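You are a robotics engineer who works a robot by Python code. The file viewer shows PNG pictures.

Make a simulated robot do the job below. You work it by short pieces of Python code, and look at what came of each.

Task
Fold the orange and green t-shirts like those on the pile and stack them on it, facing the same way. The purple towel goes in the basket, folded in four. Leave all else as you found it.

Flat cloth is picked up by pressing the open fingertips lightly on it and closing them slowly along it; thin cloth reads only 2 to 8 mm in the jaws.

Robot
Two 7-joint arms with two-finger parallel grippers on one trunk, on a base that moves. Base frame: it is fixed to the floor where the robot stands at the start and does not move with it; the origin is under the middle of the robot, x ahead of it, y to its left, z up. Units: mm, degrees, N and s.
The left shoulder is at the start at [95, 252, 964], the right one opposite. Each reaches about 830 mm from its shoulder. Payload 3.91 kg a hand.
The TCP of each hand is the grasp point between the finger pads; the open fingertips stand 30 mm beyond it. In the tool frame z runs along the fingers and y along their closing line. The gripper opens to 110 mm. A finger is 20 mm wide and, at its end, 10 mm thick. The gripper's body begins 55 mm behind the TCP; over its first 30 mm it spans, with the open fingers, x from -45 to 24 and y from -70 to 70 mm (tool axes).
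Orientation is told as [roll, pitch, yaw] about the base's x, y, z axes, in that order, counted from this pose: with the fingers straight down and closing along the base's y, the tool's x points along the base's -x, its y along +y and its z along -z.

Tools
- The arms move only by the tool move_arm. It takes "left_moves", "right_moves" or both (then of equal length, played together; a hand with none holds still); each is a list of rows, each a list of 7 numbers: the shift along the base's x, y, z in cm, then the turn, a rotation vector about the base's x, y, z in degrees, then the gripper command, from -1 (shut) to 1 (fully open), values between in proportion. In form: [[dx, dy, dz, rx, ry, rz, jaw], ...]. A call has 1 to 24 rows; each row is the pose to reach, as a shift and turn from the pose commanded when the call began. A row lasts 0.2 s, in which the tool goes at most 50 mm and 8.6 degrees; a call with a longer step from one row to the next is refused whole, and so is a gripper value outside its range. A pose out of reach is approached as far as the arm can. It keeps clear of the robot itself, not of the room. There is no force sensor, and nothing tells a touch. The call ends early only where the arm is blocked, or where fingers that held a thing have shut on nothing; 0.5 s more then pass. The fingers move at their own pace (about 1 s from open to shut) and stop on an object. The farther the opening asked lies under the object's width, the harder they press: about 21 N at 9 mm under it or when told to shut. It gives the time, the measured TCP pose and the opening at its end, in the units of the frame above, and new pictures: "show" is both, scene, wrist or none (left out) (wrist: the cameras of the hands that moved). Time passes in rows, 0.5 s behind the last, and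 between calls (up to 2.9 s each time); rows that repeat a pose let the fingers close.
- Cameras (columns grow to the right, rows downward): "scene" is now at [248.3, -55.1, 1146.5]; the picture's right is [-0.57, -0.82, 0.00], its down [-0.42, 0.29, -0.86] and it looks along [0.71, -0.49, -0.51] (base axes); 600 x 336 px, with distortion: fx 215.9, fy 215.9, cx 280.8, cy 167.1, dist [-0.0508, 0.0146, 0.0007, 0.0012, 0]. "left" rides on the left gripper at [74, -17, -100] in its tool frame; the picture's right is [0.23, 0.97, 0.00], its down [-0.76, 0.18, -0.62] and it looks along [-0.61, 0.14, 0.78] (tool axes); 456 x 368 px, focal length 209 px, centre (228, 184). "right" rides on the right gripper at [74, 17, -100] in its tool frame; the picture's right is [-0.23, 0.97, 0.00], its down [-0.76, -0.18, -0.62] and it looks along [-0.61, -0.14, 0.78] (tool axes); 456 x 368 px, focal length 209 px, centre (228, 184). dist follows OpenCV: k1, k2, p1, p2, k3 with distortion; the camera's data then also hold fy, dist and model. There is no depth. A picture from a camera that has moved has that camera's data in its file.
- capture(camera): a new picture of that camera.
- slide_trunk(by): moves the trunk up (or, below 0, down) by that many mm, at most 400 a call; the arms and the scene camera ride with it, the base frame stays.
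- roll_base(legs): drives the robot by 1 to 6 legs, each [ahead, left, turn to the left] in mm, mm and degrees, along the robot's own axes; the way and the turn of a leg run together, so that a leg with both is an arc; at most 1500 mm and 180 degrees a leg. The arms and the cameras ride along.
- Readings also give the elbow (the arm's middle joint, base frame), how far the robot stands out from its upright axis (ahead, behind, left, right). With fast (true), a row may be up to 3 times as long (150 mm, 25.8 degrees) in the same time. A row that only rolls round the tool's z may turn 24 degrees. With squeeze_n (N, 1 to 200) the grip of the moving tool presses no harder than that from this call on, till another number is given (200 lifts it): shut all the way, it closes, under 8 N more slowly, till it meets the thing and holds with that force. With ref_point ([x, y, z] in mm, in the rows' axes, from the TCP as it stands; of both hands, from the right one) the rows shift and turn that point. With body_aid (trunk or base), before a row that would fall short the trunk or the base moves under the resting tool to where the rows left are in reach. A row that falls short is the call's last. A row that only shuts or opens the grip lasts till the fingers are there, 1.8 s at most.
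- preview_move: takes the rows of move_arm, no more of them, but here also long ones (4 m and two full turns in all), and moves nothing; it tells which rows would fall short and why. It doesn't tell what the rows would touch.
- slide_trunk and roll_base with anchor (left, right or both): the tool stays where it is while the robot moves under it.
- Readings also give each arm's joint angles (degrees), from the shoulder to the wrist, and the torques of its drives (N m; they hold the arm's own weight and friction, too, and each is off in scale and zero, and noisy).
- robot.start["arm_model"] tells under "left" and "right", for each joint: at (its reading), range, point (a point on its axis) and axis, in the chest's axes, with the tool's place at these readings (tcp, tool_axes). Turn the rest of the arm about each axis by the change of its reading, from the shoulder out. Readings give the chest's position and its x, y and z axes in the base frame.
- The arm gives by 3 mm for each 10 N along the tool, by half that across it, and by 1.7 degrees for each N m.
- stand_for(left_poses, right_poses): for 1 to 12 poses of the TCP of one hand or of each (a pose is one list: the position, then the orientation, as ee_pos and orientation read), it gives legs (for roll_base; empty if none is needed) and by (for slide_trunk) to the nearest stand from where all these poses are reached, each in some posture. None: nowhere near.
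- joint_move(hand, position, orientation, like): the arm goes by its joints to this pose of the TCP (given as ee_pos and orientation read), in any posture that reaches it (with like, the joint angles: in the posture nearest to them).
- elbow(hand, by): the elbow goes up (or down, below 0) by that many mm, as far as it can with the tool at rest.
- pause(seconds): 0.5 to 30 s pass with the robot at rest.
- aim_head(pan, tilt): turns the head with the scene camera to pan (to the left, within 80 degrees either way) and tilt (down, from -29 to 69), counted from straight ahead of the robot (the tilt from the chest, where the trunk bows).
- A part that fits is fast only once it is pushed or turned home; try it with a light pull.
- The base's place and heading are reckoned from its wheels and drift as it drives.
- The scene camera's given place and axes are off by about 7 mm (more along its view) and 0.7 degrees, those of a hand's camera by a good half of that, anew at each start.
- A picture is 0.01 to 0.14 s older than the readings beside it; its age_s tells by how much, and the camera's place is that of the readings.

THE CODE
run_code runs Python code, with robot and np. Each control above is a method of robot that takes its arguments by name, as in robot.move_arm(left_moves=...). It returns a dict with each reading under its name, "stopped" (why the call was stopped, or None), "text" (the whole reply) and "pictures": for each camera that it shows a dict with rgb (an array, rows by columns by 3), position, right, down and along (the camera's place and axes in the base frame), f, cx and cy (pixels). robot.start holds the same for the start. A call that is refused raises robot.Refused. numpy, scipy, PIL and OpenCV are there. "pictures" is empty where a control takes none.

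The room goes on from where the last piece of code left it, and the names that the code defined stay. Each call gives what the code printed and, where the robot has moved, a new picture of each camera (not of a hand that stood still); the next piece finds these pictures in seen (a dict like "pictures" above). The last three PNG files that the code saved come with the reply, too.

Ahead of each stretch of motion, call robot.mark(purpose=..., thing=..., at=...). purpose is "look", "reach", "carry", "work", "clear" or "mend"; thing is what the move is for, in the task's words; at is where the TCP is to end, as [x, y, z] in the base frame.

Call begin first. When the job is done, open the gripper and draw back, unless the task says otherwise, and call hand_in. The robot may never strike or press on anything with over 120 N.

Request:
begin()

```text
The code runs in /workdir/runs/start0.
t: 0.0
left_ee_pos: [426.6, -77.5, 1041.8]
left_orientation: [-0.3, 0.3, 0.1]
left_opening: 110.0
left_joint angles: [157.3, -1.8, -77.8, 77.0, -62.1, 105.7, -93.9]
left_joint torques: [15.51, 6.19, 6.74, -3.23, -0.06, -0.36, 0.13]
left_elbow: [381.0, 212.1, 1133.9]
right_ee_pos: [303.6, -347.4, 1042.9]
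right_orientation: [0.1, -0.2, -0.3]
right_opening: 110.0
right_joint angles: [56.2, 123.8, 20.2, 124.3, 140.2, -99.7, 39.8]
right_joint torques: [3.8, 10.42, 4.77, -5.19, 0.0, 0.02, -0.02]
right_elbow: [61.1, -523.0, 1156.9]
trunk travel left (down, up): [-223.0, 291.0]
robot x, y, heading: [-0.6, -2.8, 0.3]
stands out: [480.0, 320.0, 310.0, 600.0]
chest position: [79.7, -0.1, 976.4]
chest axes: [[0.7916, 0.0, -0.611], [0.0, 1.0, 0.0], [0.611, 0.0, 0.7916]]
head pan, tilt: [-34.4, 30.5]
at 0 s; pictures: scene, right, left
```

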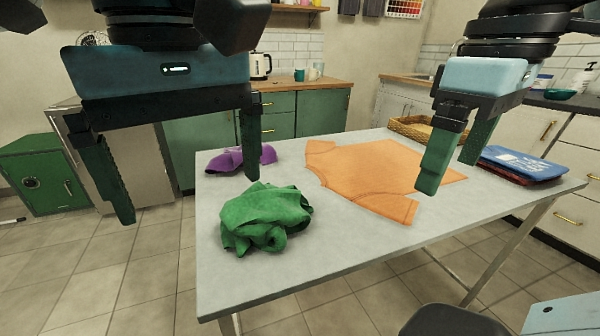

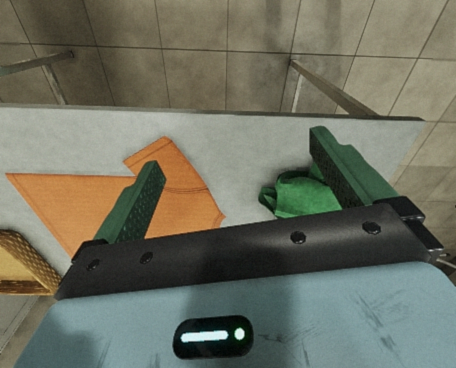

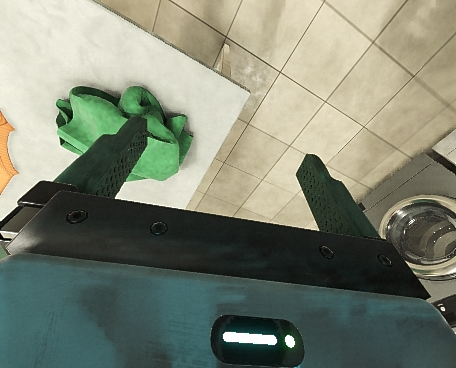

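```python
import numpy as np, cv2, json
from PIL import Image
S=robot.start
print([k for k in S])
for k,v in S['pictures'].items():
    print(k,{a:(b if a!='rgb' else b.shape) for a,b in v.items()})
print(json.dumps(S['arm_model'],default=str))
def up(p,name,s=3):
    im=Image.fromarray(p['rgb'] if isinstance(p,dict) else p)
    im.resize((im.width*s,im.height*s),Image.LANCZOS).save(name)
up(S['pictures']['scene'],'s.png',3)
```

```text
['stopped', 'text', 't', 'left_ee_pos', 'left_orientation', 'left_opening', 'left_joint angles', 'left_joint torques', 'left_elbow', 'right_ee_pos', 'right_orientation', 'right_opening', 'right_joint angles', 'right_joint torques', 'right_elbow', 'trunk travel left (down, up)', 'robot x, y, heading', 'stands out', 'chest position', 'chest axes', 'head pan, tilt', 'pictures', 'arm_model']
scene {'position': array([ 248.3,  -55.1, 1146.5]), 'right': array([-0.5654, -0.8248,  0.    ]), 'down': array([-0.418 ,  0.2865, -0.8621]), 'along': array([ 0.711 , -0.4874, -0.5068]), 'f': 215.9, 'cx': 280.8, 'cy': 167.1, 'fy': 215.9, 'dist': array([-0.0508,  0.0146,  0.0007,  0.0012,  0.    ]), 'model': 'radial', 'age_s': 0.052, 'rgb': (336, 600, 3)}
right {'position': array([ 230.1, -329.7, 1142.3]), 'right': array([0.2333, 0.9724, 0.0021]), 'down': array([ 0.7591, -0.1834,  0.6246]), 'along': array([ 0.6077, -0.1441, -0.781 ]), 'f': 208.6, 'cx': 228.0, 'cy': 184.0, 'age_s': 0.055, 'rgb': (368, 456, 3)}
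left {'position': array([ 353. ,  -95.2, 1143.2]), 'right': array([-0.228 ,  0.9736, -0.0029]), 'down': array([0.7657, 0.1812, 0.6171]), 'along': array([ 0.6014,  0.1385, -0.7869]), 'f': 208.6, 'cx': 228.0, 'cy': 184.0, 'age_s': 0.036, 'rgb': (368, 456, 3)}
{"left": {"at": [157.32, -1.79, -77.83, 77.0, -62.11, 105.72, -93.87], "range": [[-66.0, 170.0], [-23.0, 147.0], [-147.0, 147.0], [2.0, 144.0], [-164.0, 164.0], [-115.0, 115.0], [-172.0, 172.0]], "point": [[20.0, 182.0, 0.0], [20.0, 252.0, 0.0], [58.5, 248.9, 92.1], [142.0, 212.3, 308.5], [143.5, 123.7, 360.6], [119.6, -76.7, 414.7], [152.9, -76.9, 371.0]], "axis": [[0.0, -1.0, 0.0], [-0.9227, 0.0, 0.3855], [-0.3853, 0.0313, -0.9222], [0.8994, -0.2107, -0.3829], [0.1143, 0.959, -0.2592], [0.7936, 0.0688, 0.6046], [-0.6062, 0.0047, 0.7953]], "slides": [false, false, false, false, false, false, false], "tcp": [234.8, -77.6, 263.6], "tool_axes": [[-0.7953, -0.0012, -0.6062], [0.0019, 1.0, -0.0045], [0.6062, -0.0047, -0.7953]]}, "right": {"at": [56.17, 123.85, 20.16, 124.32, 140.2, -99.74, 39.85], "range": [[-66.0, 170.0], [-23.0, 147.0], [-147.0, 147.0], [2.0, 144.0], [-164.0, 164.0], [-115.0, 115.0], [-172.0, 172.0]], "point": [[20.0, -182.0, 0.0], [20.0, -252.0, 0.0], [-26.2, -334.9, 31.0], [-125.4, -522.6, 131.4], [-83.3, -478.4, 214.0], [20.3, -347.4, 339.5], [54.0, -347.3, 296.1]], "axis": [[0.0, -1.0, 0.0], [-0.5567, 0.0, -0.8307], [-0.4627, -0.8305, 0.31], [-0.8395, 0.5228, 0.1477], [0.4961, 0.6268, 0.6009], [0.5032, -0.7715, 0.3894], [0.6135, 0.0015, -0.7897]], "slides": [false, false, false, false, false, false, false], "tcp": [136.9, -347.1, 189.5], "tool_axes": [[-0.7897, 0.0058, -0.6135], [0.0037, 1.0, 0.0048], [0.6135, 0.0015, -0.7897]]}}
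at 0 s; pictures: s.png
```

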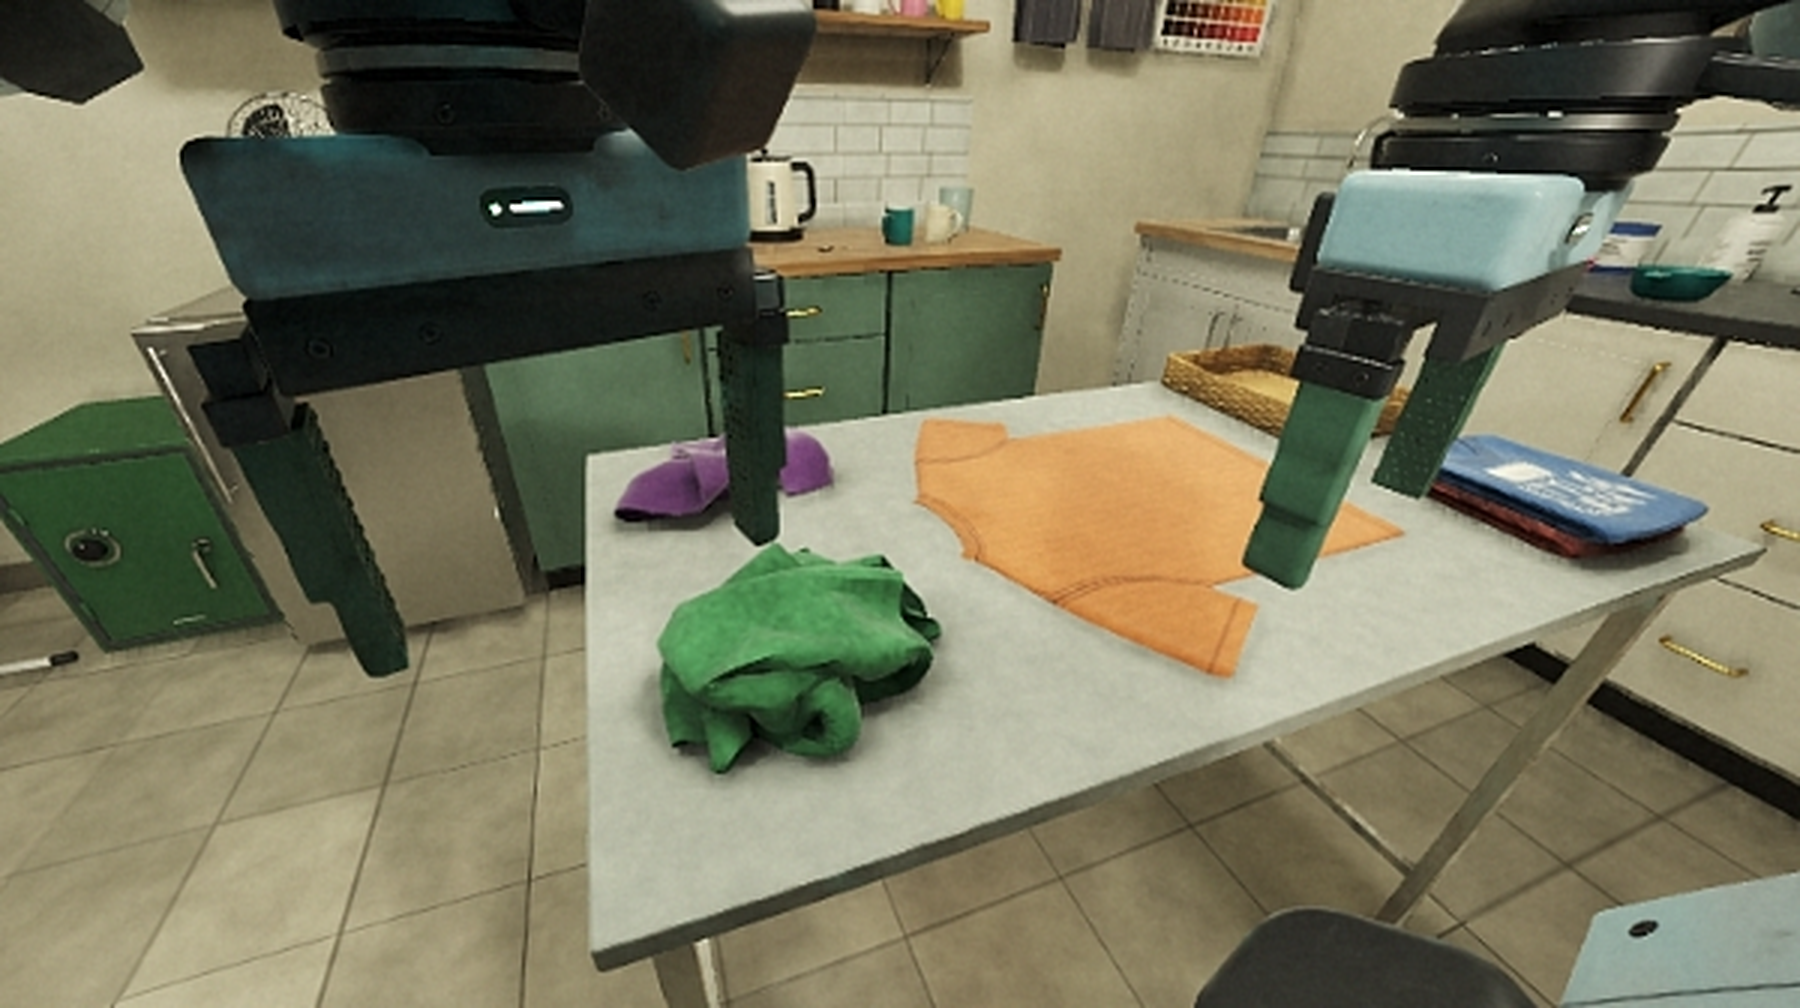

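```python
def ray(p,u,v):
    if 'dist' in p and p.get('dist') is not None:
        K=np.array([[p['f'],0,p['cx']],[0,p.get('fy',p['f']),p['cy']],[0,0,1.]])
        x,y=cv2.undistortPointsIter(np.array([[[u,v]]],float),K,np.array(p['dist'],float),None,None,(cv2.TERM_CRITERIA_COUNT|cv2.TERM_CRITERIA_EPS,50,1e-9))[0,0]
    else:
        x=(u-p['cx'])/p['f']; y=(v-p['cy'])/p['f']
    d=np.array(p['along'])+x*np.array(p['right'])+y*np.array(p['down'])
    return np.array(p['position'],float),d/np.linalg.norm(d)
def onz(p,u,v,z):
    o,d=ray(p,u,v); return o+d*(z-o[2])/d[2]
def tri(*obs):
    A=np.zeros((3,3));b=np.zeros(3);R=[]
    for p,u,v in obs:
        o,d=ray(p,u,v);M=np.eye(3)-np.outer(d,d);A+=M;b+=M@o;R.append((o,M))
    X=np.linalg.solve(A,b)
    return X.round(1),[round(float(np.linalg.norm(M@(X-o))),1) for o,M in R]
def proj(p,X):
    X=np.asarray(X,float)-np.array(p['position'])
    z=X@np.array(p['along']);x=X@np.array(p['right'])/z;y=X@np.array(p['down'])/z
    if p.get('dist') is not None:
        k1,k2,p1,p2,k3=p['dist'];r2=x*x+y*y
        r=1+k1*r2+k2*r2*r2+k3*r2**3
        x,y=x*r+2*p1*x*y+p2*(r2+2*x*x),y*r+p1*(r2+2*y*y)+2*p2*x*y
    u=p['f']*x+p['cx'];v=p.get('fy',p['f'])*y+p['cy']
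    return np.where(z>1,u,-1e4),np.where(z>1,v,-1e4)
P0=S['pictures']
for k in ['left','right']: up(P0[k],k+'.png',3)
print(tri((P0['scene'],198.5,317),(P0['left'],250,92),(P0['right'],424,121)))
print(tri((P0['scene'],409.5,225),(P0['right'],165,136)))
print(tri((P0['scene'],467,178),(P0['right'],5,173)))
print(tri((P0['scene'],418.5,201),(P0['right'],122,161)))
```

```text
(array([433.2, -44.9, 811.8]), [4.4, 5.1, 2.9])
(array([ 364.4, -474.9,  803.4]), [1.4, 1.4])
(array([ 370.7, -844.9,  784.6]), [1.0, 1.0])
(array([ 395.4, -579.1,  799.9]), [1.9, 1.9])
at 0 s; pictures: left.png, right.png
```

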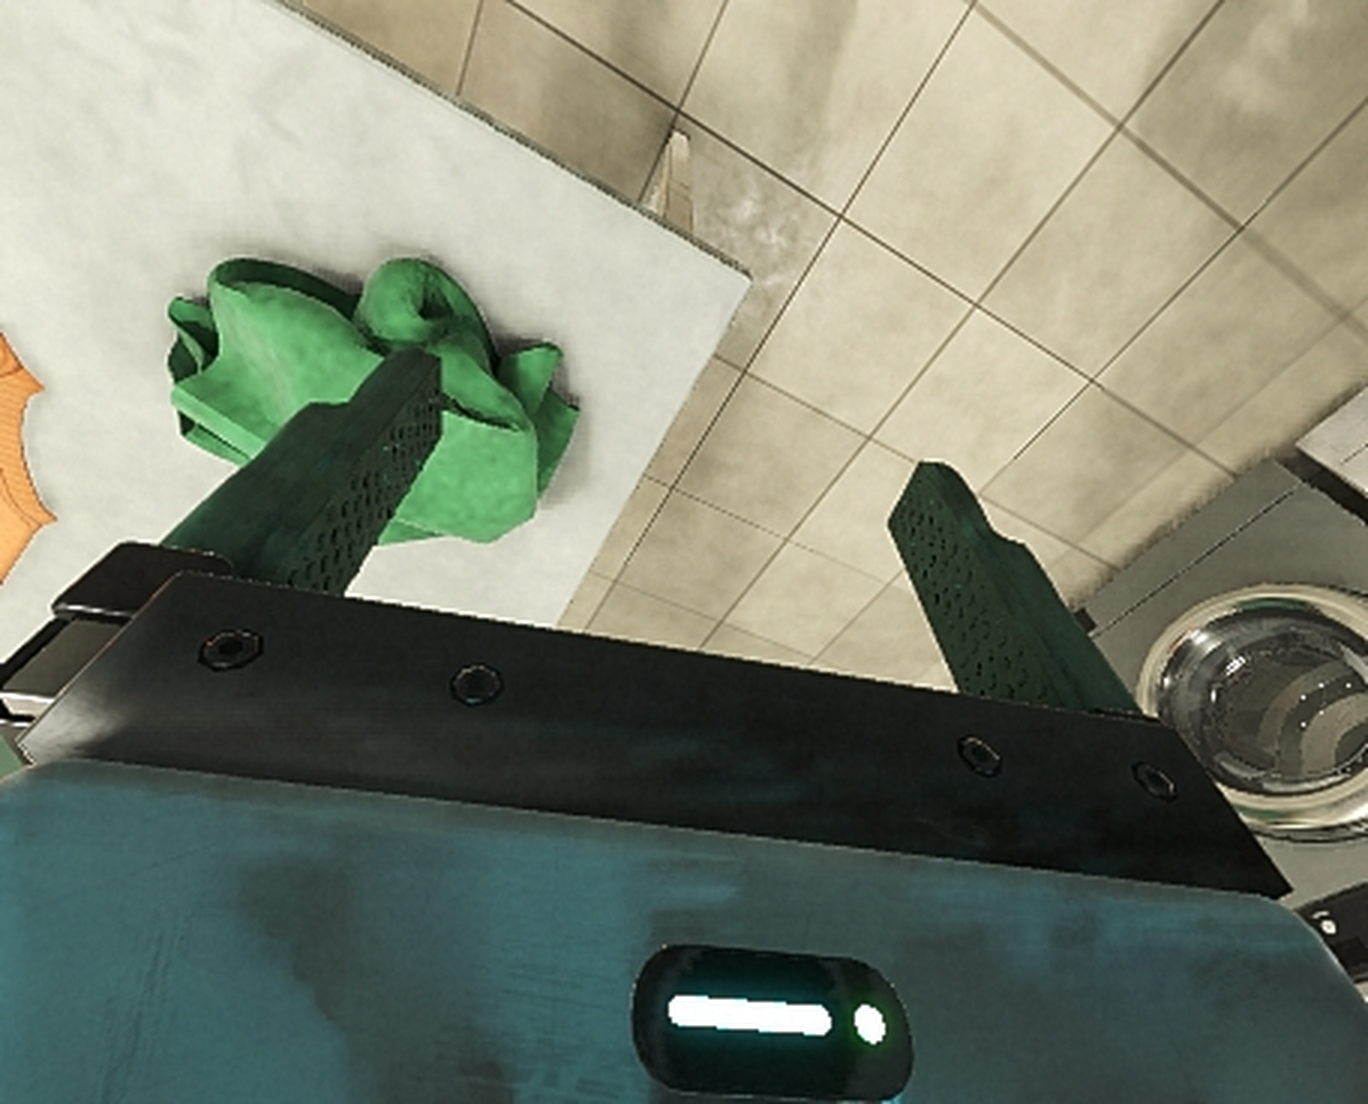

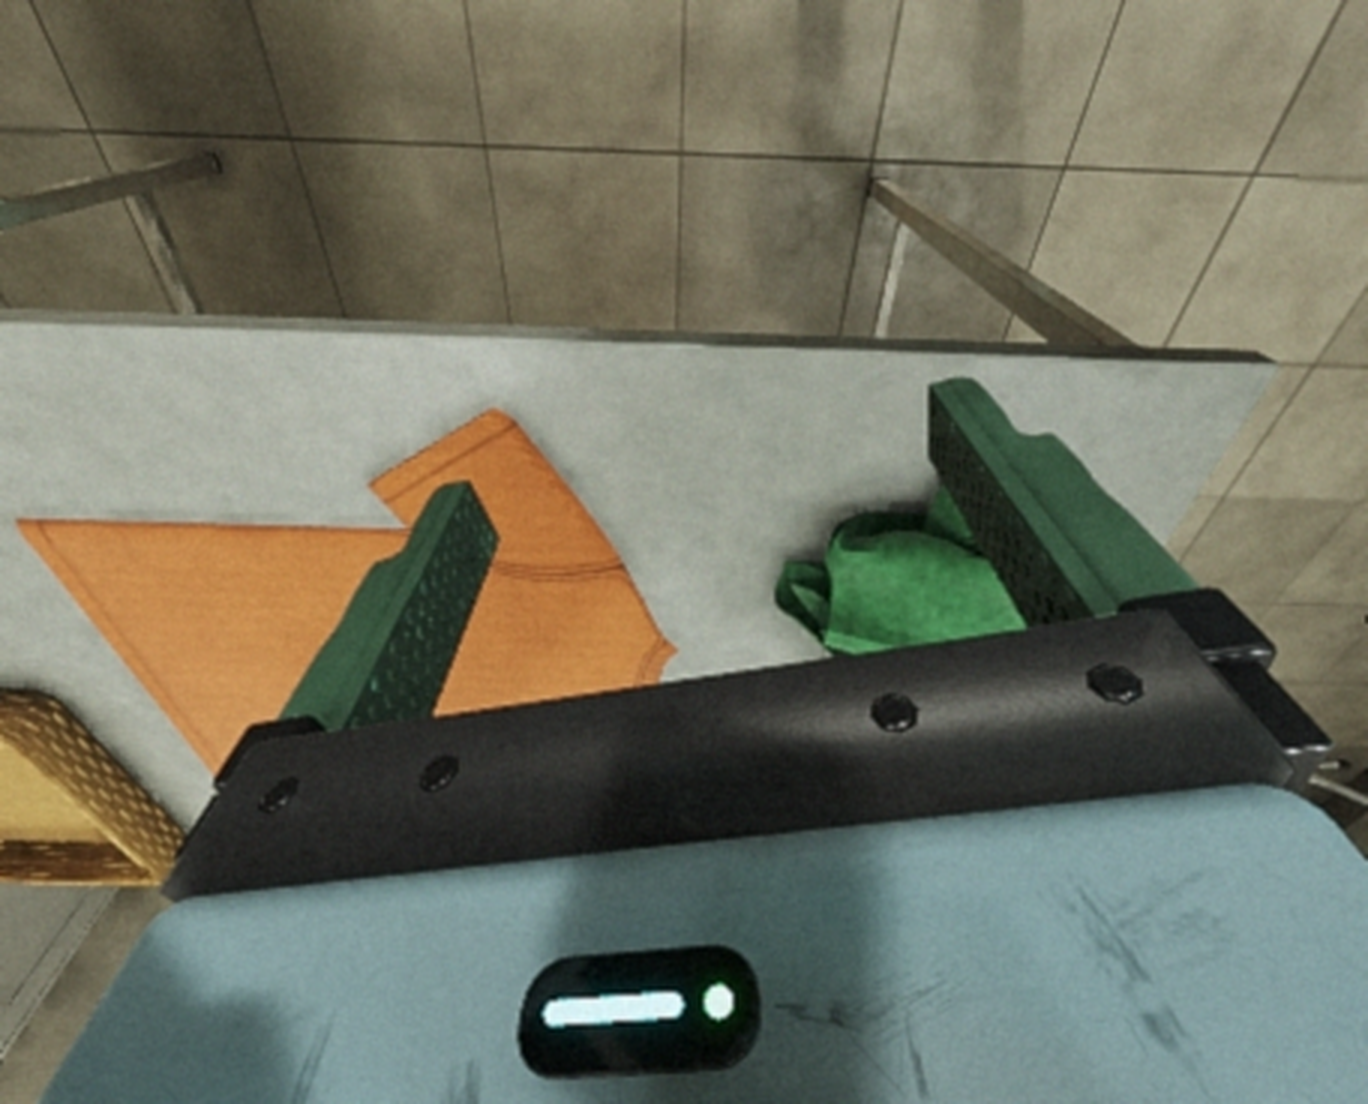

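```python
ZT=805
def ortho(p,x0,x1,y0,y1,z=None,s=1.0,grid=100,name=None,frame=None):
    # image: up=+x, left=+y ; frame=(ox,oy,theta) optional table frame
    z=ZT if z is None else z
    xs=np.arange(x1,x0,-1/s);ys=np.arange(y1,y0,-1/s)
    Y,X=np.meshgrid(ys,xs)
    if frame is not None:
        ox,oy,th=frame;c,sn=np.cos(np.radians(th)),np.sin(np.radians(th))
        Xw=ox+c*X-sn*Y;Yw=oy+sn*X+c*Y
    else: Xw,Yw=X,Y
    u,v=proj(p,np.stack([Xw,Yw,np.full_like(X,z)],-1))
    im=cv2.remap(p['rgb'],u.astype(np.float32),v.astype(np.float32),cv2.INTER_CUBIC)
    im=np.ascontiguousarray(im)
    if grid:
        ov=im.copy()
        for x in np.arange(np.ceil(x0/grid)*grid,x1,grid):
            r=int((x1-x)*s);cv2.line(ov,(0,r),(im.shape[1],r),(255,255,0),1)
        for y in np.arange(np.ceil(y0/grid)*grid,y1,grid):
            c_=int((y1-y)*s);cv2.line(ov,(c_,0),(c_,im.shape[0]),(255,255,0),1)
        im=cv2.addWeighted(im,0.7,ov,0.3,0)
        for x in np.arange(np.ceil(x0/grid)*grid,x1,grid):
            r=int((x1-x)*s);cv2.putText(im,str(int(x)),(2,r-2),cv2.FONT_HERSHEY_SIMPLEX,0.45,(255,0,0),1,cv2.LINE_AA)
        for y in np.arange(np.ceil(y0/grid)*grid,y1,grid):
            c_=int((y1-y)*s);cv2.putText(im,str(int(y)),(c_+2,12),cv2.FONT_HERSHEY_SIMPLEX,0.45,(255,0,0),1,cv2.LINE_AA)
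    if name: Image.fromarray(im).save(name)
    return im
ortho(P0['scene'],-100,1300,-1700,100,s=0.9,name='o.png');
for n,(u,v) in dict(c1=(198.5,317),c2=(196,152),c3=(588,183)).items(): print(n,onz(P0['scene'],u,v,ZT))
```

```text
c1 [441.59144652 -42.67222536 805.        ]
c2 [ 987.21143401 -193.43962692  805.        ]
c3 [  155.80290719 -1061.06874904   805.        ]
at 0 s; pictures: o.png
```

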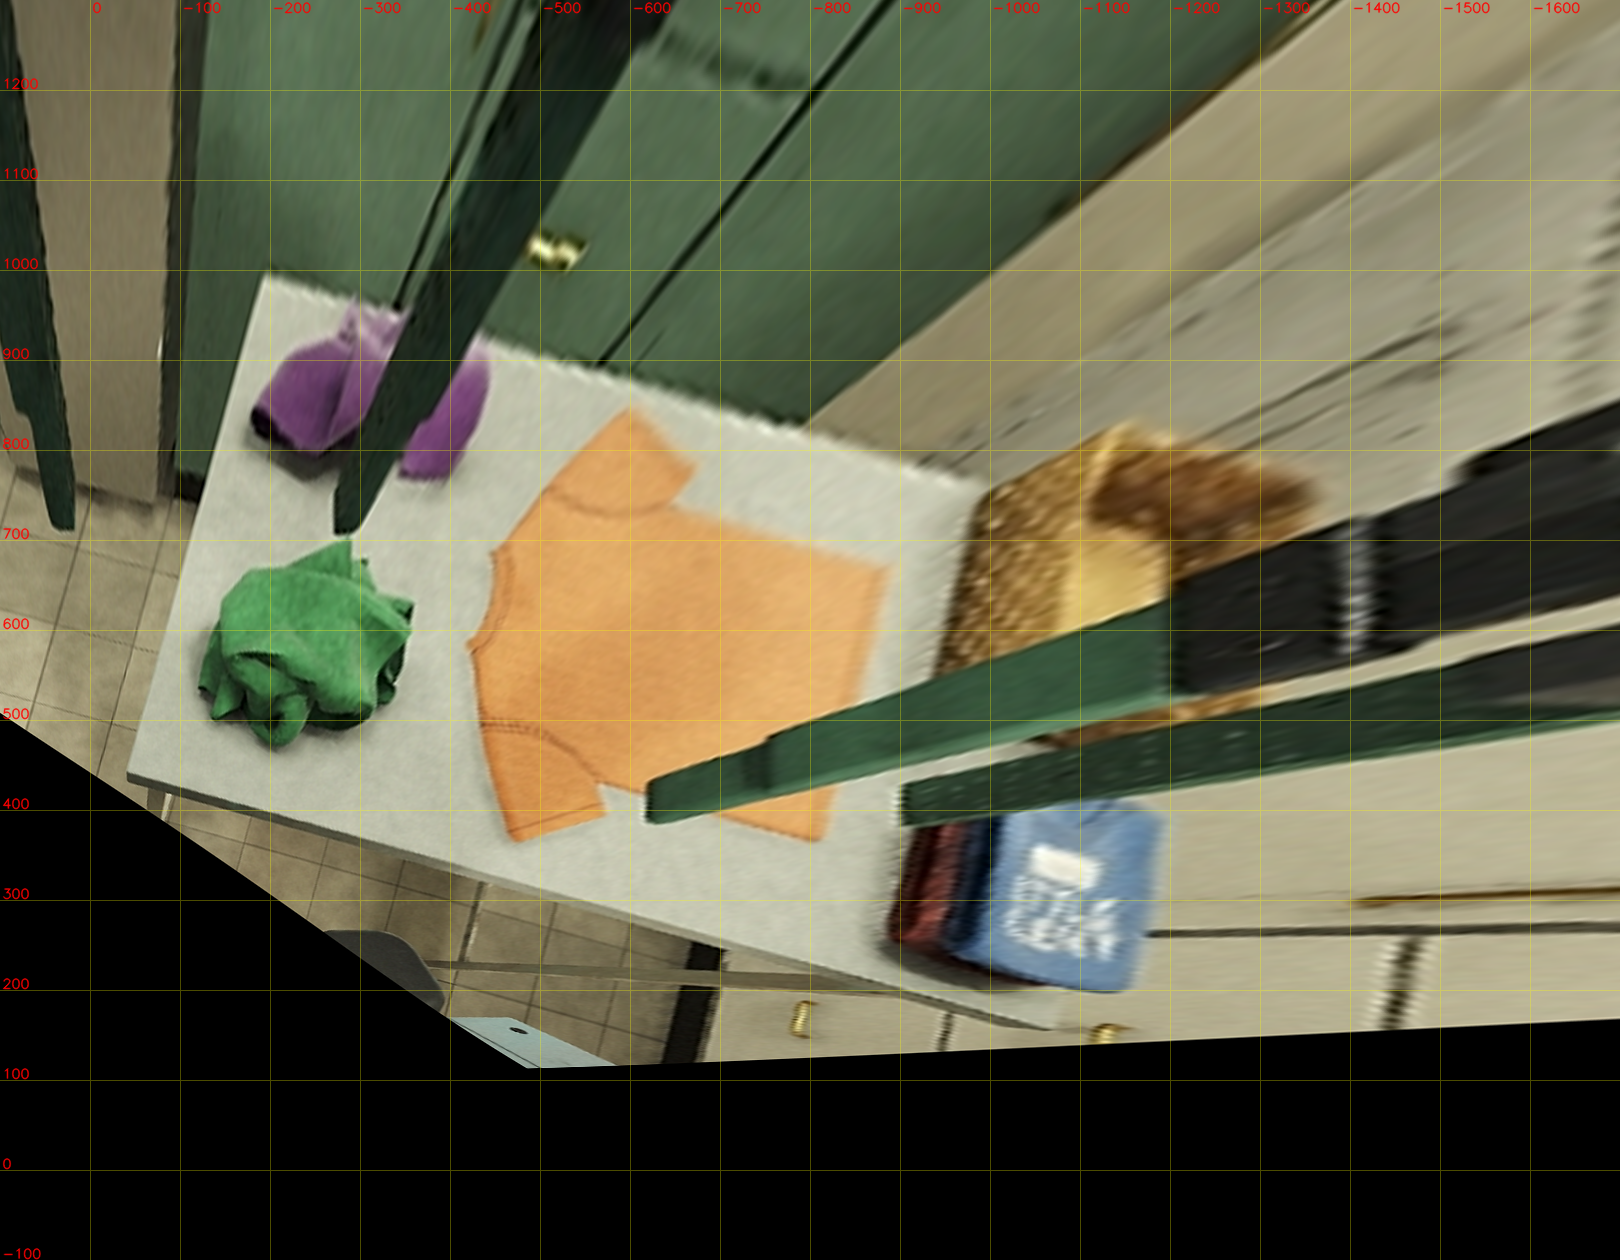

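```python
TF=[441.,-43.,-15.6]
def t2b(x,y,z=0):
    c,s=np.cos(np.radians(TF[2])),np.sin(np.radians(TF[2]))
    return np.array([TF[0]+c*x-s*y,TF[1]+s*x+c*y,z])
def b2t(P):
    c,s=np.cos(np.radians(TF[2])),np.sin(np.radians(TF[2]))
    dx,dy=P[0]-TF[0],P[1]-TF[1]
    return np.array([c*dx+s*dy,-s*dx+c*dy,P[2] if len(P)>2 else 0])
ortho(P0['scene'],-100,700,-1250,100,s=1.2,name='o.png',frame=TF);
up(P0['scene']['rgb'][130:200,460:590],'c.png',10)
print(b2t([0,0,0]))
L=[list(t2b(x,y,835))+[0,0,-15.6] for x,y in [(450,-400),(130,-400),(530,-450)]]
Rr=[list(t2b(x,y,835))+[0,0,-15.6] for x,y in [(450,-730),(130,-730)]]
r=robot.stand_for(left_poses=L,right_poses=Rr);print(r['text'] if isinstance(r,dict) else r)
```

```text
[-436.31824424  -77.17765052    0.        ]
legs: [[300.0, -375.0, 0.0], [0.0, 0.0, -30.0]]
by: 200.0
at 0 s; pictures: scene, o.png, c.png
```

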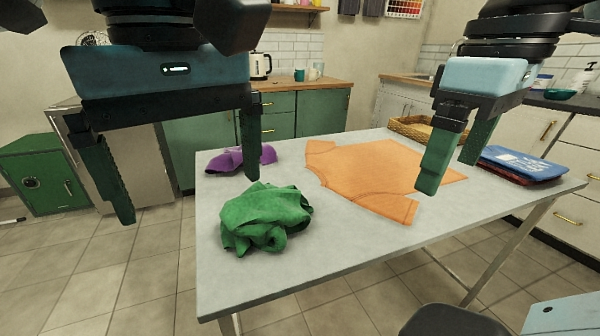

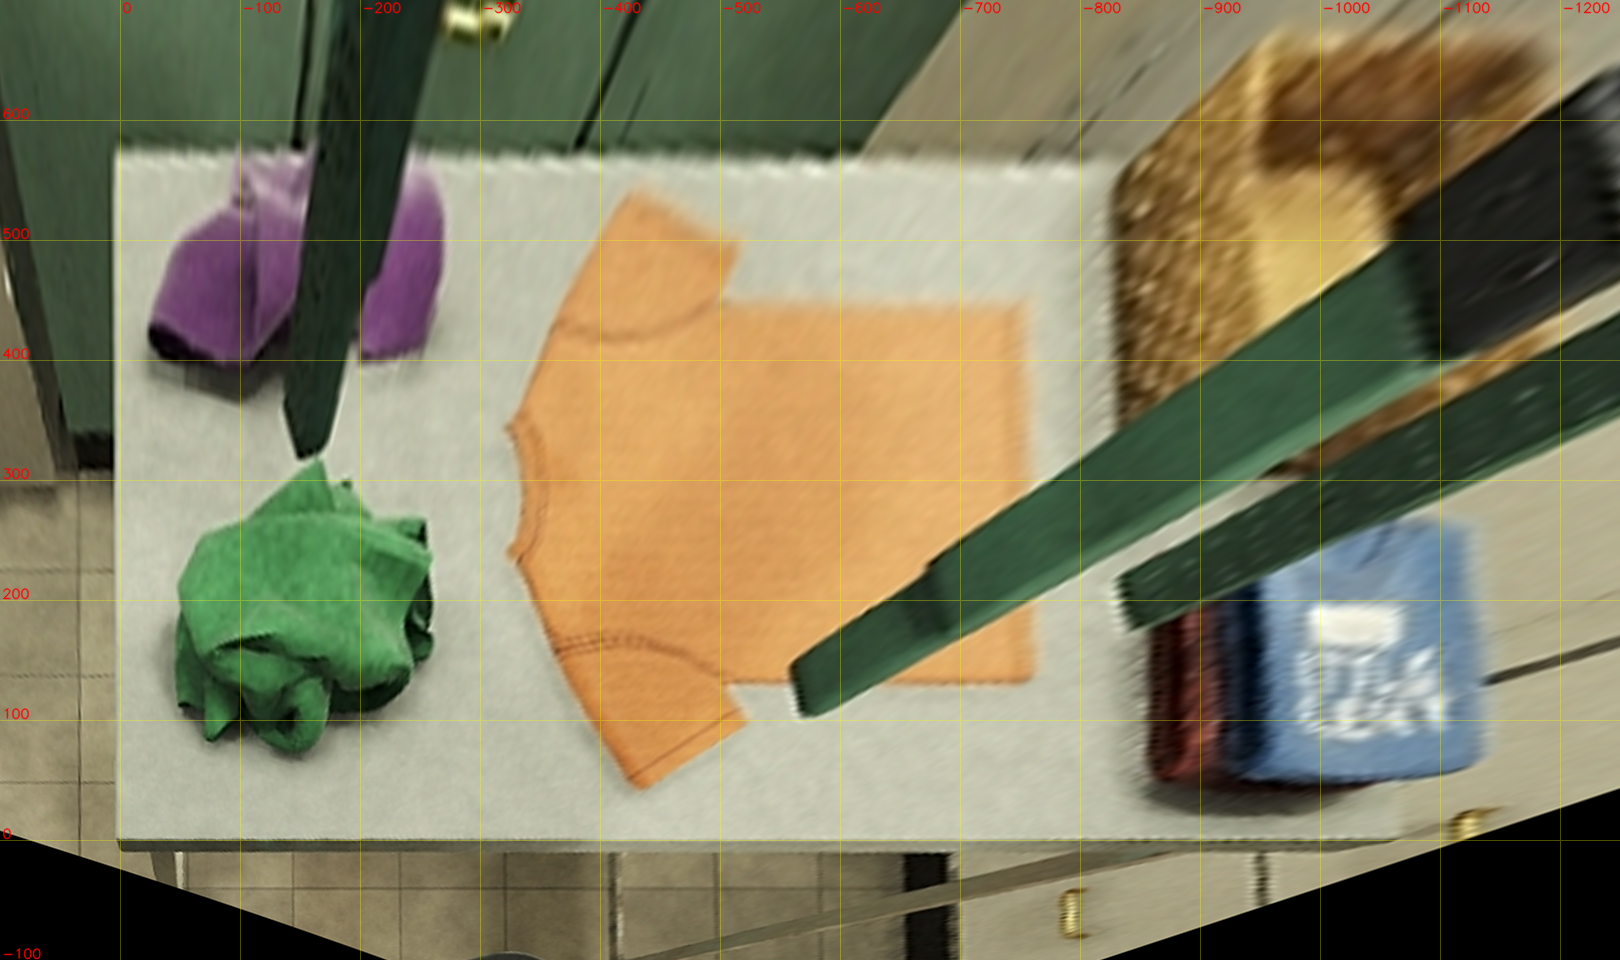

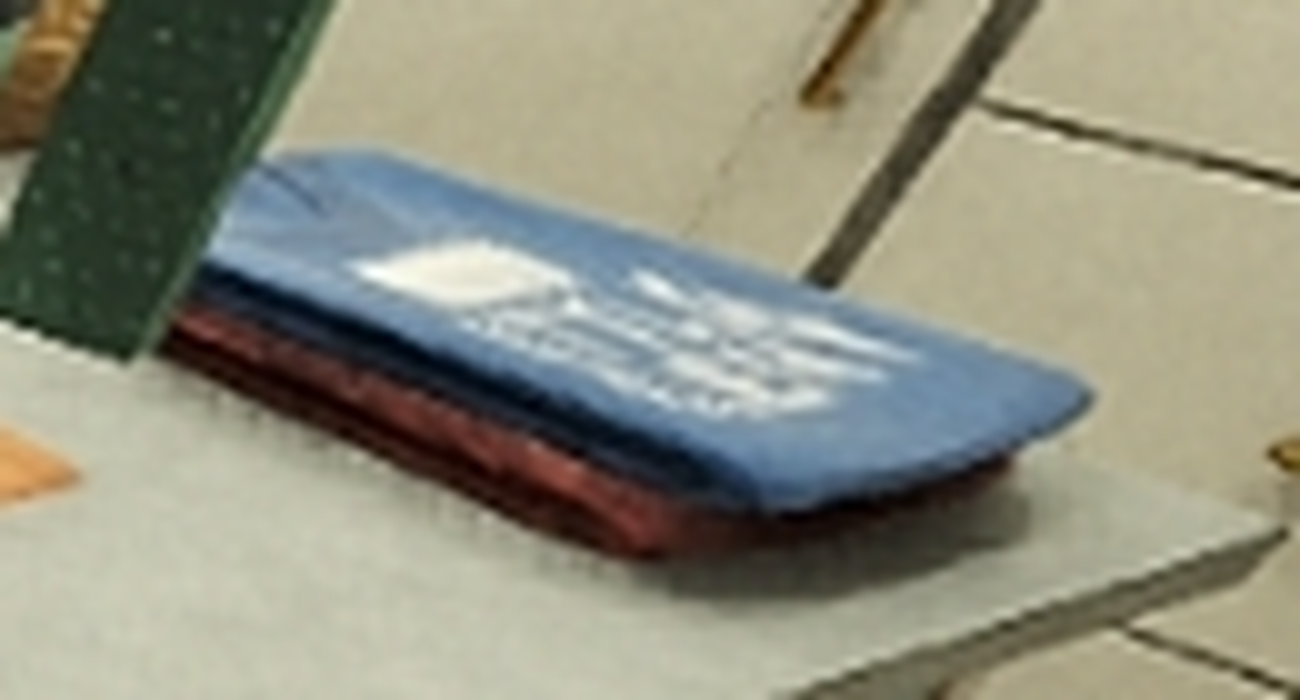

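```python
robot.mark(purpose="look",thing="table and the floor in front of it",at=[304,-347,1243])
r=robot.slide_trunk(by=200);print(r['text'])
r=robot.aim_head(pan=-65,tilt=45);print(r['text'])
P1=r['pictures']['scene'];up(P1,'s.png',3)
```

```text
t: 3.1
left_ee_pos: [427.5, -77.9, 1240.2]
left_orientation: [-0.3, 0.4, 0.1]
left_opening: 110.0
left_joint angles: [136.6, -5.5, -69.5, 68.2, -74.0, 114.0, -98.6]
left_joint torques: [16.97, 5.07, 6.14, -1.41, -0.1, -0.32, 0.12]
left_elbow: [357.2, 192.0, 1296.9]
right_ee_pos: [303.9, -347.3, 1242.0]
right_orientation: [0.1, -0.1, -0.3]
right_opening: 110.0
right_joint angles: [34.5, 127.4, 22.2, 118.9, 138.6, -96.4, 36.4]
right_joint torques: [4.88, 10.76, 5.8, -5.23, 0.06, 0.08, -0.06]
right_elbow: [46.9, -510.0, 1374.8]
trunk travel left (down, up): [-423.0, 91.0]
robot x, y, heading: [-0.6, -2.8, 0.3]
stands out: [470.0, 280.0, 310.0, 590.0]
chest position: [39.3, -0.3, 1170.4]
chest axes: [[0.9117, 0.0001, -0.411], [0.0, 1.0, 0.0001], [0.411, 0.0, 0.9117]]
head pan, tilt: [-34.4, 30.5]
t: 4.5
left_ee_pos: [426.5, -77.6, 1241.4]
left_orientation: [-0.3, 0.3, 0.1]
left_opening: 110.0
left_joint angles: [136.8, -5.5, -69.4, 68.3, -73.9, 114.1, -98.5]
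left_joint torques: [17.35, 4.83, 6.51, -1.6, -0.01, -0.4, 0.17]
left_elbow: [356.9, 192.0, 1298.1]
right_ee_pos: [304.1, -346.7, 1243.0]
right_orientation: [0.1, -0.2, -0.3]
right_opening: 110.0
right_joint angles: [34.5, 127.4, 22.3, 118.9, 138.6, -96.4, 36.4]
right_joint torques: [5.65, 10.45, 5.47, -5.06, 0.07, 0.02, -0.02]
right_elbow: [46.9, -509.0, 1375.0]
trunk travel left (down, up): [-423.0, 91.0]
robot x, y, heading: [-0.6, -2.8, 0.3]
stands out: [470.0, 280.0, 310.0, 590.0]
chest position: [39.2, -0.2, 1170.4]
chest axes: [[0.9117, 0.0, -0.4109], [0.0, 1.0, 0.0], [0.4109, 0.0, 0.9117]]
head pan, tilt: [-65.0, 45.0]
at 4 s; pictures: scene, right, left, s.png
```

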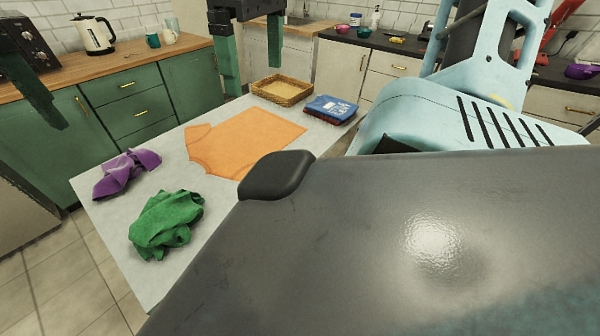

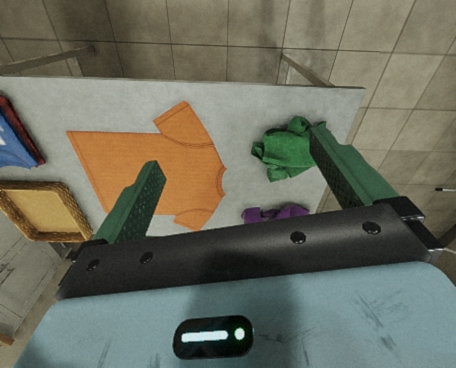

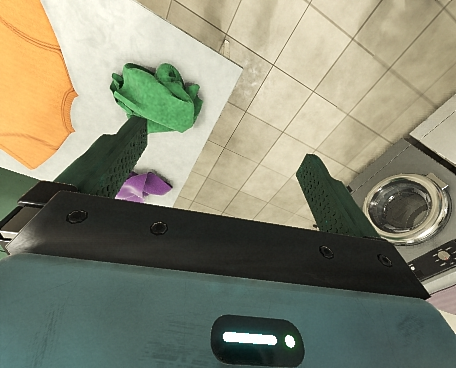

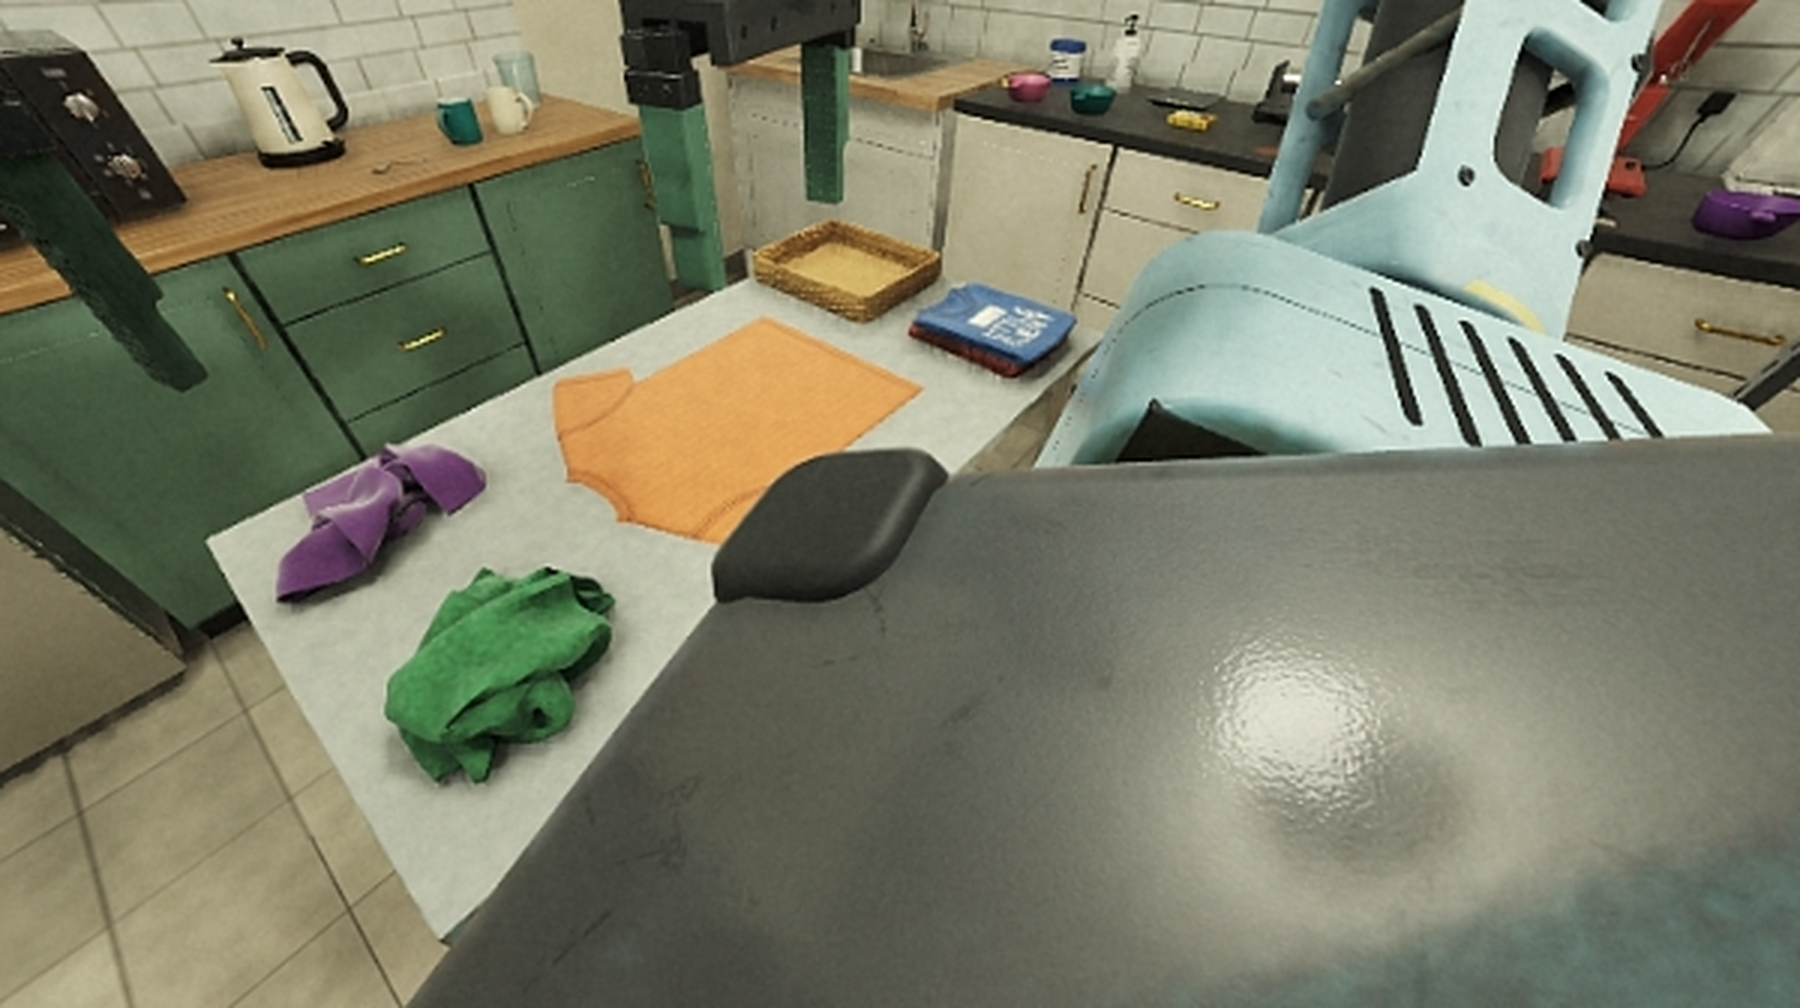

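```python
ST=dict(r)
def upd(r):
    global ST
    for k,v in r.items():
        if k!='pictures': ST[k]=v
    return r
def leg_to(xt,yt,ht):
    x,y,h=ST['robot x, y, heading']
    G=t2b(xt,yt);H=ht+TF[2]
    th=np.radians(H-h);a=np.radians(h)+th/2
    d=G[:2]-[x,y];c,s=np.cos(a),np.sin(a)
    k=1 if abs(th)<1e-4 else (th/2)/np.sin(th/2)
    return [float((c*d[0]+s*d[1])*k),float((-s*d[0]+c*d[1])*k),float(H-h)]
lg=leg_to(-290,-580,0);print(lg)
robot.mark(purpose="reach",thing="orange t-shirt",at=list(t2b(60,-920,1243)))
r=upd(robot.roll_base(legs=[lg]));print(r['text'])
r=upd(robot.aim_head(pan=0,tilt=35));print(b2t(ST['robot x, y, heading']))
P2=r['pictures']['scene'];up(P2,'s.png',3);print(P2['position'],P2['along'])
```

```text
[75.8322201233011, -517.0293845132719, -15.9]
t: 9.6
left_ee_pos: [390.4, -707.7, 1241.7]
left_orientation: [-0.3, 0.3, -16.3]
left_opening: 110.0
left_joint angles: [136.8, -5.5, -69.4, 68.2, -73.9, 114.1, -98.5]
left_joint torques: [16.49, 6.13, 6.29, -1.69, -0.06, -0.43, 0.13]
left_elbow: [399.9, -429.1, 1298.1]
right_ee_pos: [197.0, -931.4, 1242.9]
right_orientation: [0.1, -0.3, -16.7]
right_opening: 110.0
right_joint angles: [34.6, 127.4, 22.3, 118.8, 138.6, -96.4, 36.4]
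right_joint torques: [5.14, 10.83, 5.53, -5.19, 0.0, 0.03, -0.03]
right_elbow: [-95.8, -1015.0, 1374.7]
trunk travel left (down, up): [-423.0, 91.0]
robot x, y, heading: [6.6, -514.1, -16.4]
stands out: [470.0, 280.0, 310.0, 590.0]
chest position: [40.9, -523.8, 1170.3]
chest axes: [[0.8745, -0.2575, -0.411], [0.2824, 0.9593, -0.0002], [0.3943, -0.1159, 0.9116]]
head pan, tilt: [-65.0, 45.0]
[-291.68279954 -570.66097155  -16.4       ]
[ 192.2 -568.5 1350.2] [ 0.7851 -0.2303 -0.575 ]
at 11 s; pictures: scene, right, left, s.png
```

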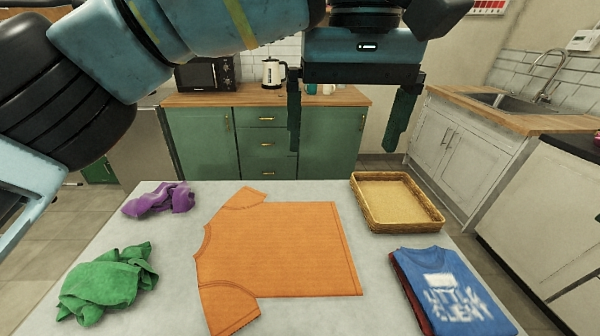

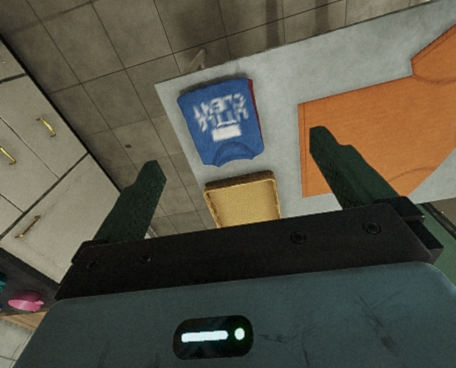

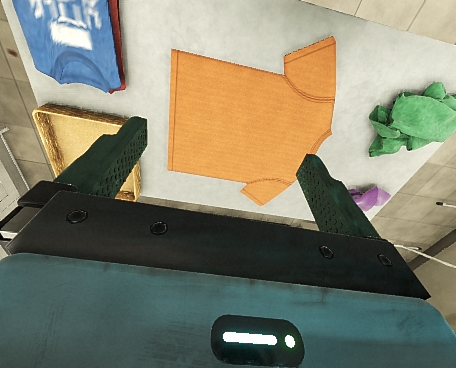

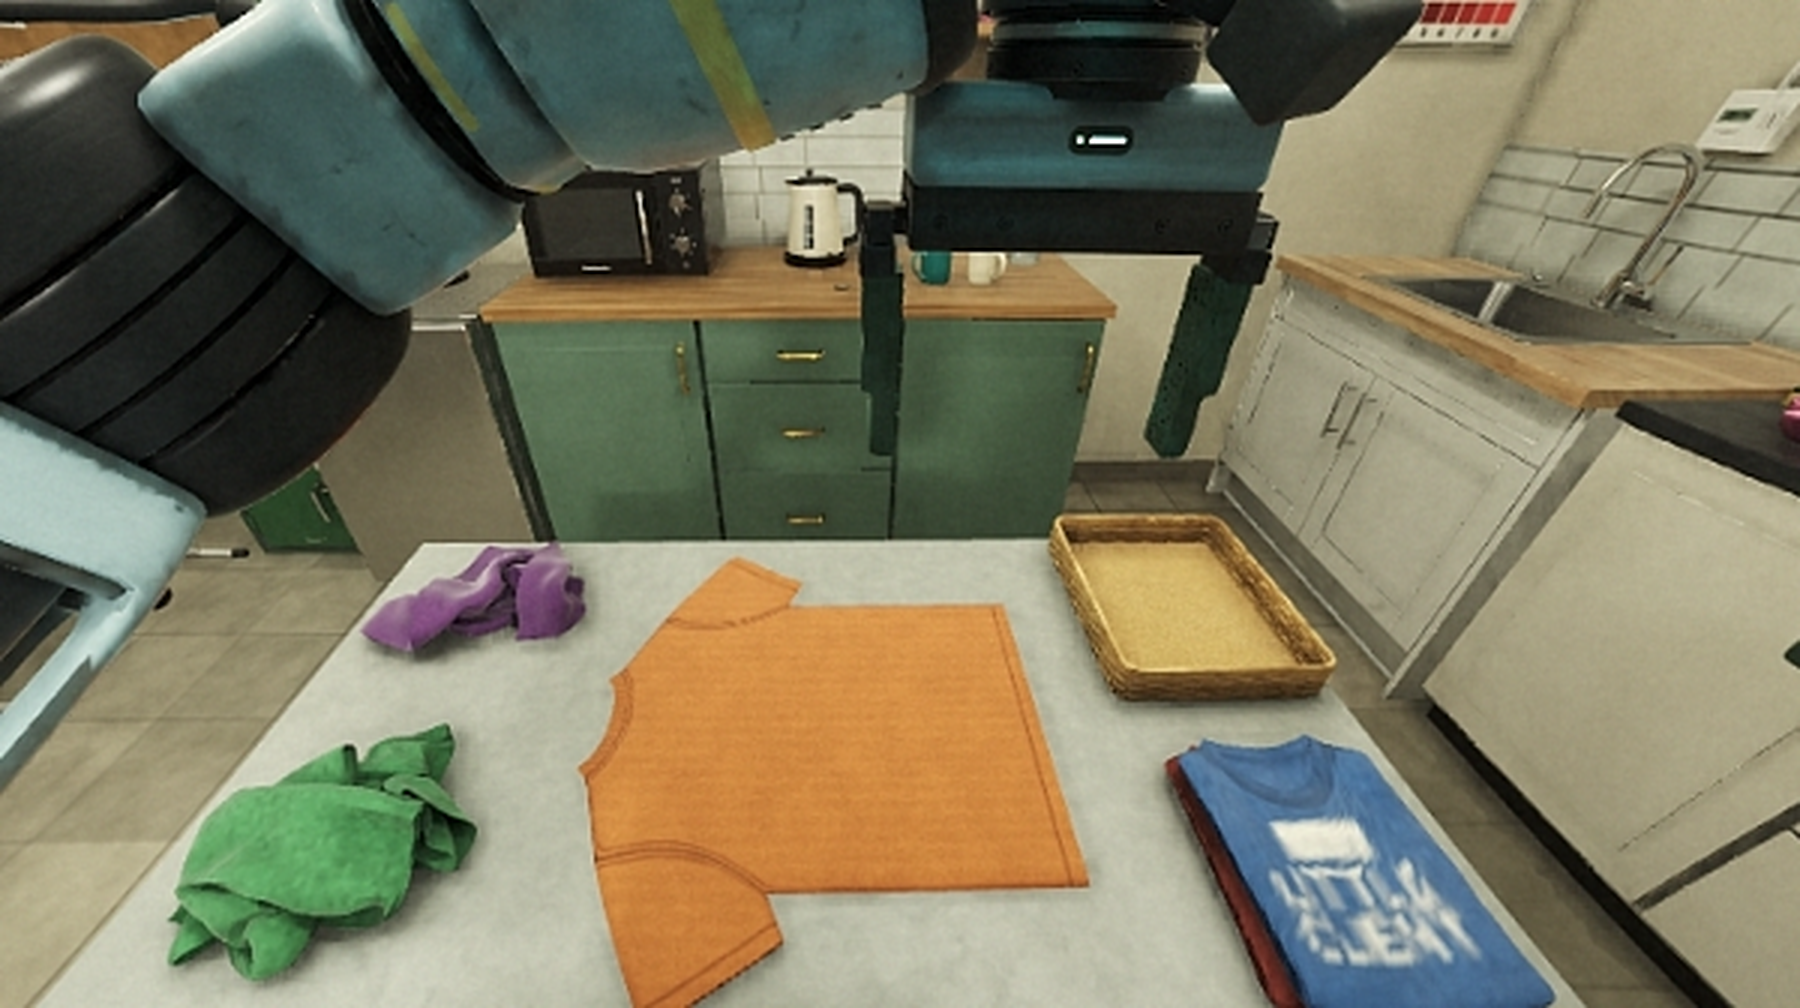

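```python
Q=dict(seen)
up(Q['left']['rgb'][0:220,0:456],'l.png',4);up(Q['right']['rgb'][0:240,130:456],'r.png',5)
print({k:(v['position']) for k,v in Q.items()})
```

```text
{'scene': array([ 192.2, -568.5, 1350.2]), 'right': array([ 130.8, -893.8, 1342.1]), 'left': array([ 315. , -704. , 1342.7])}
at 11 s; pictures: l.png, r.png
```

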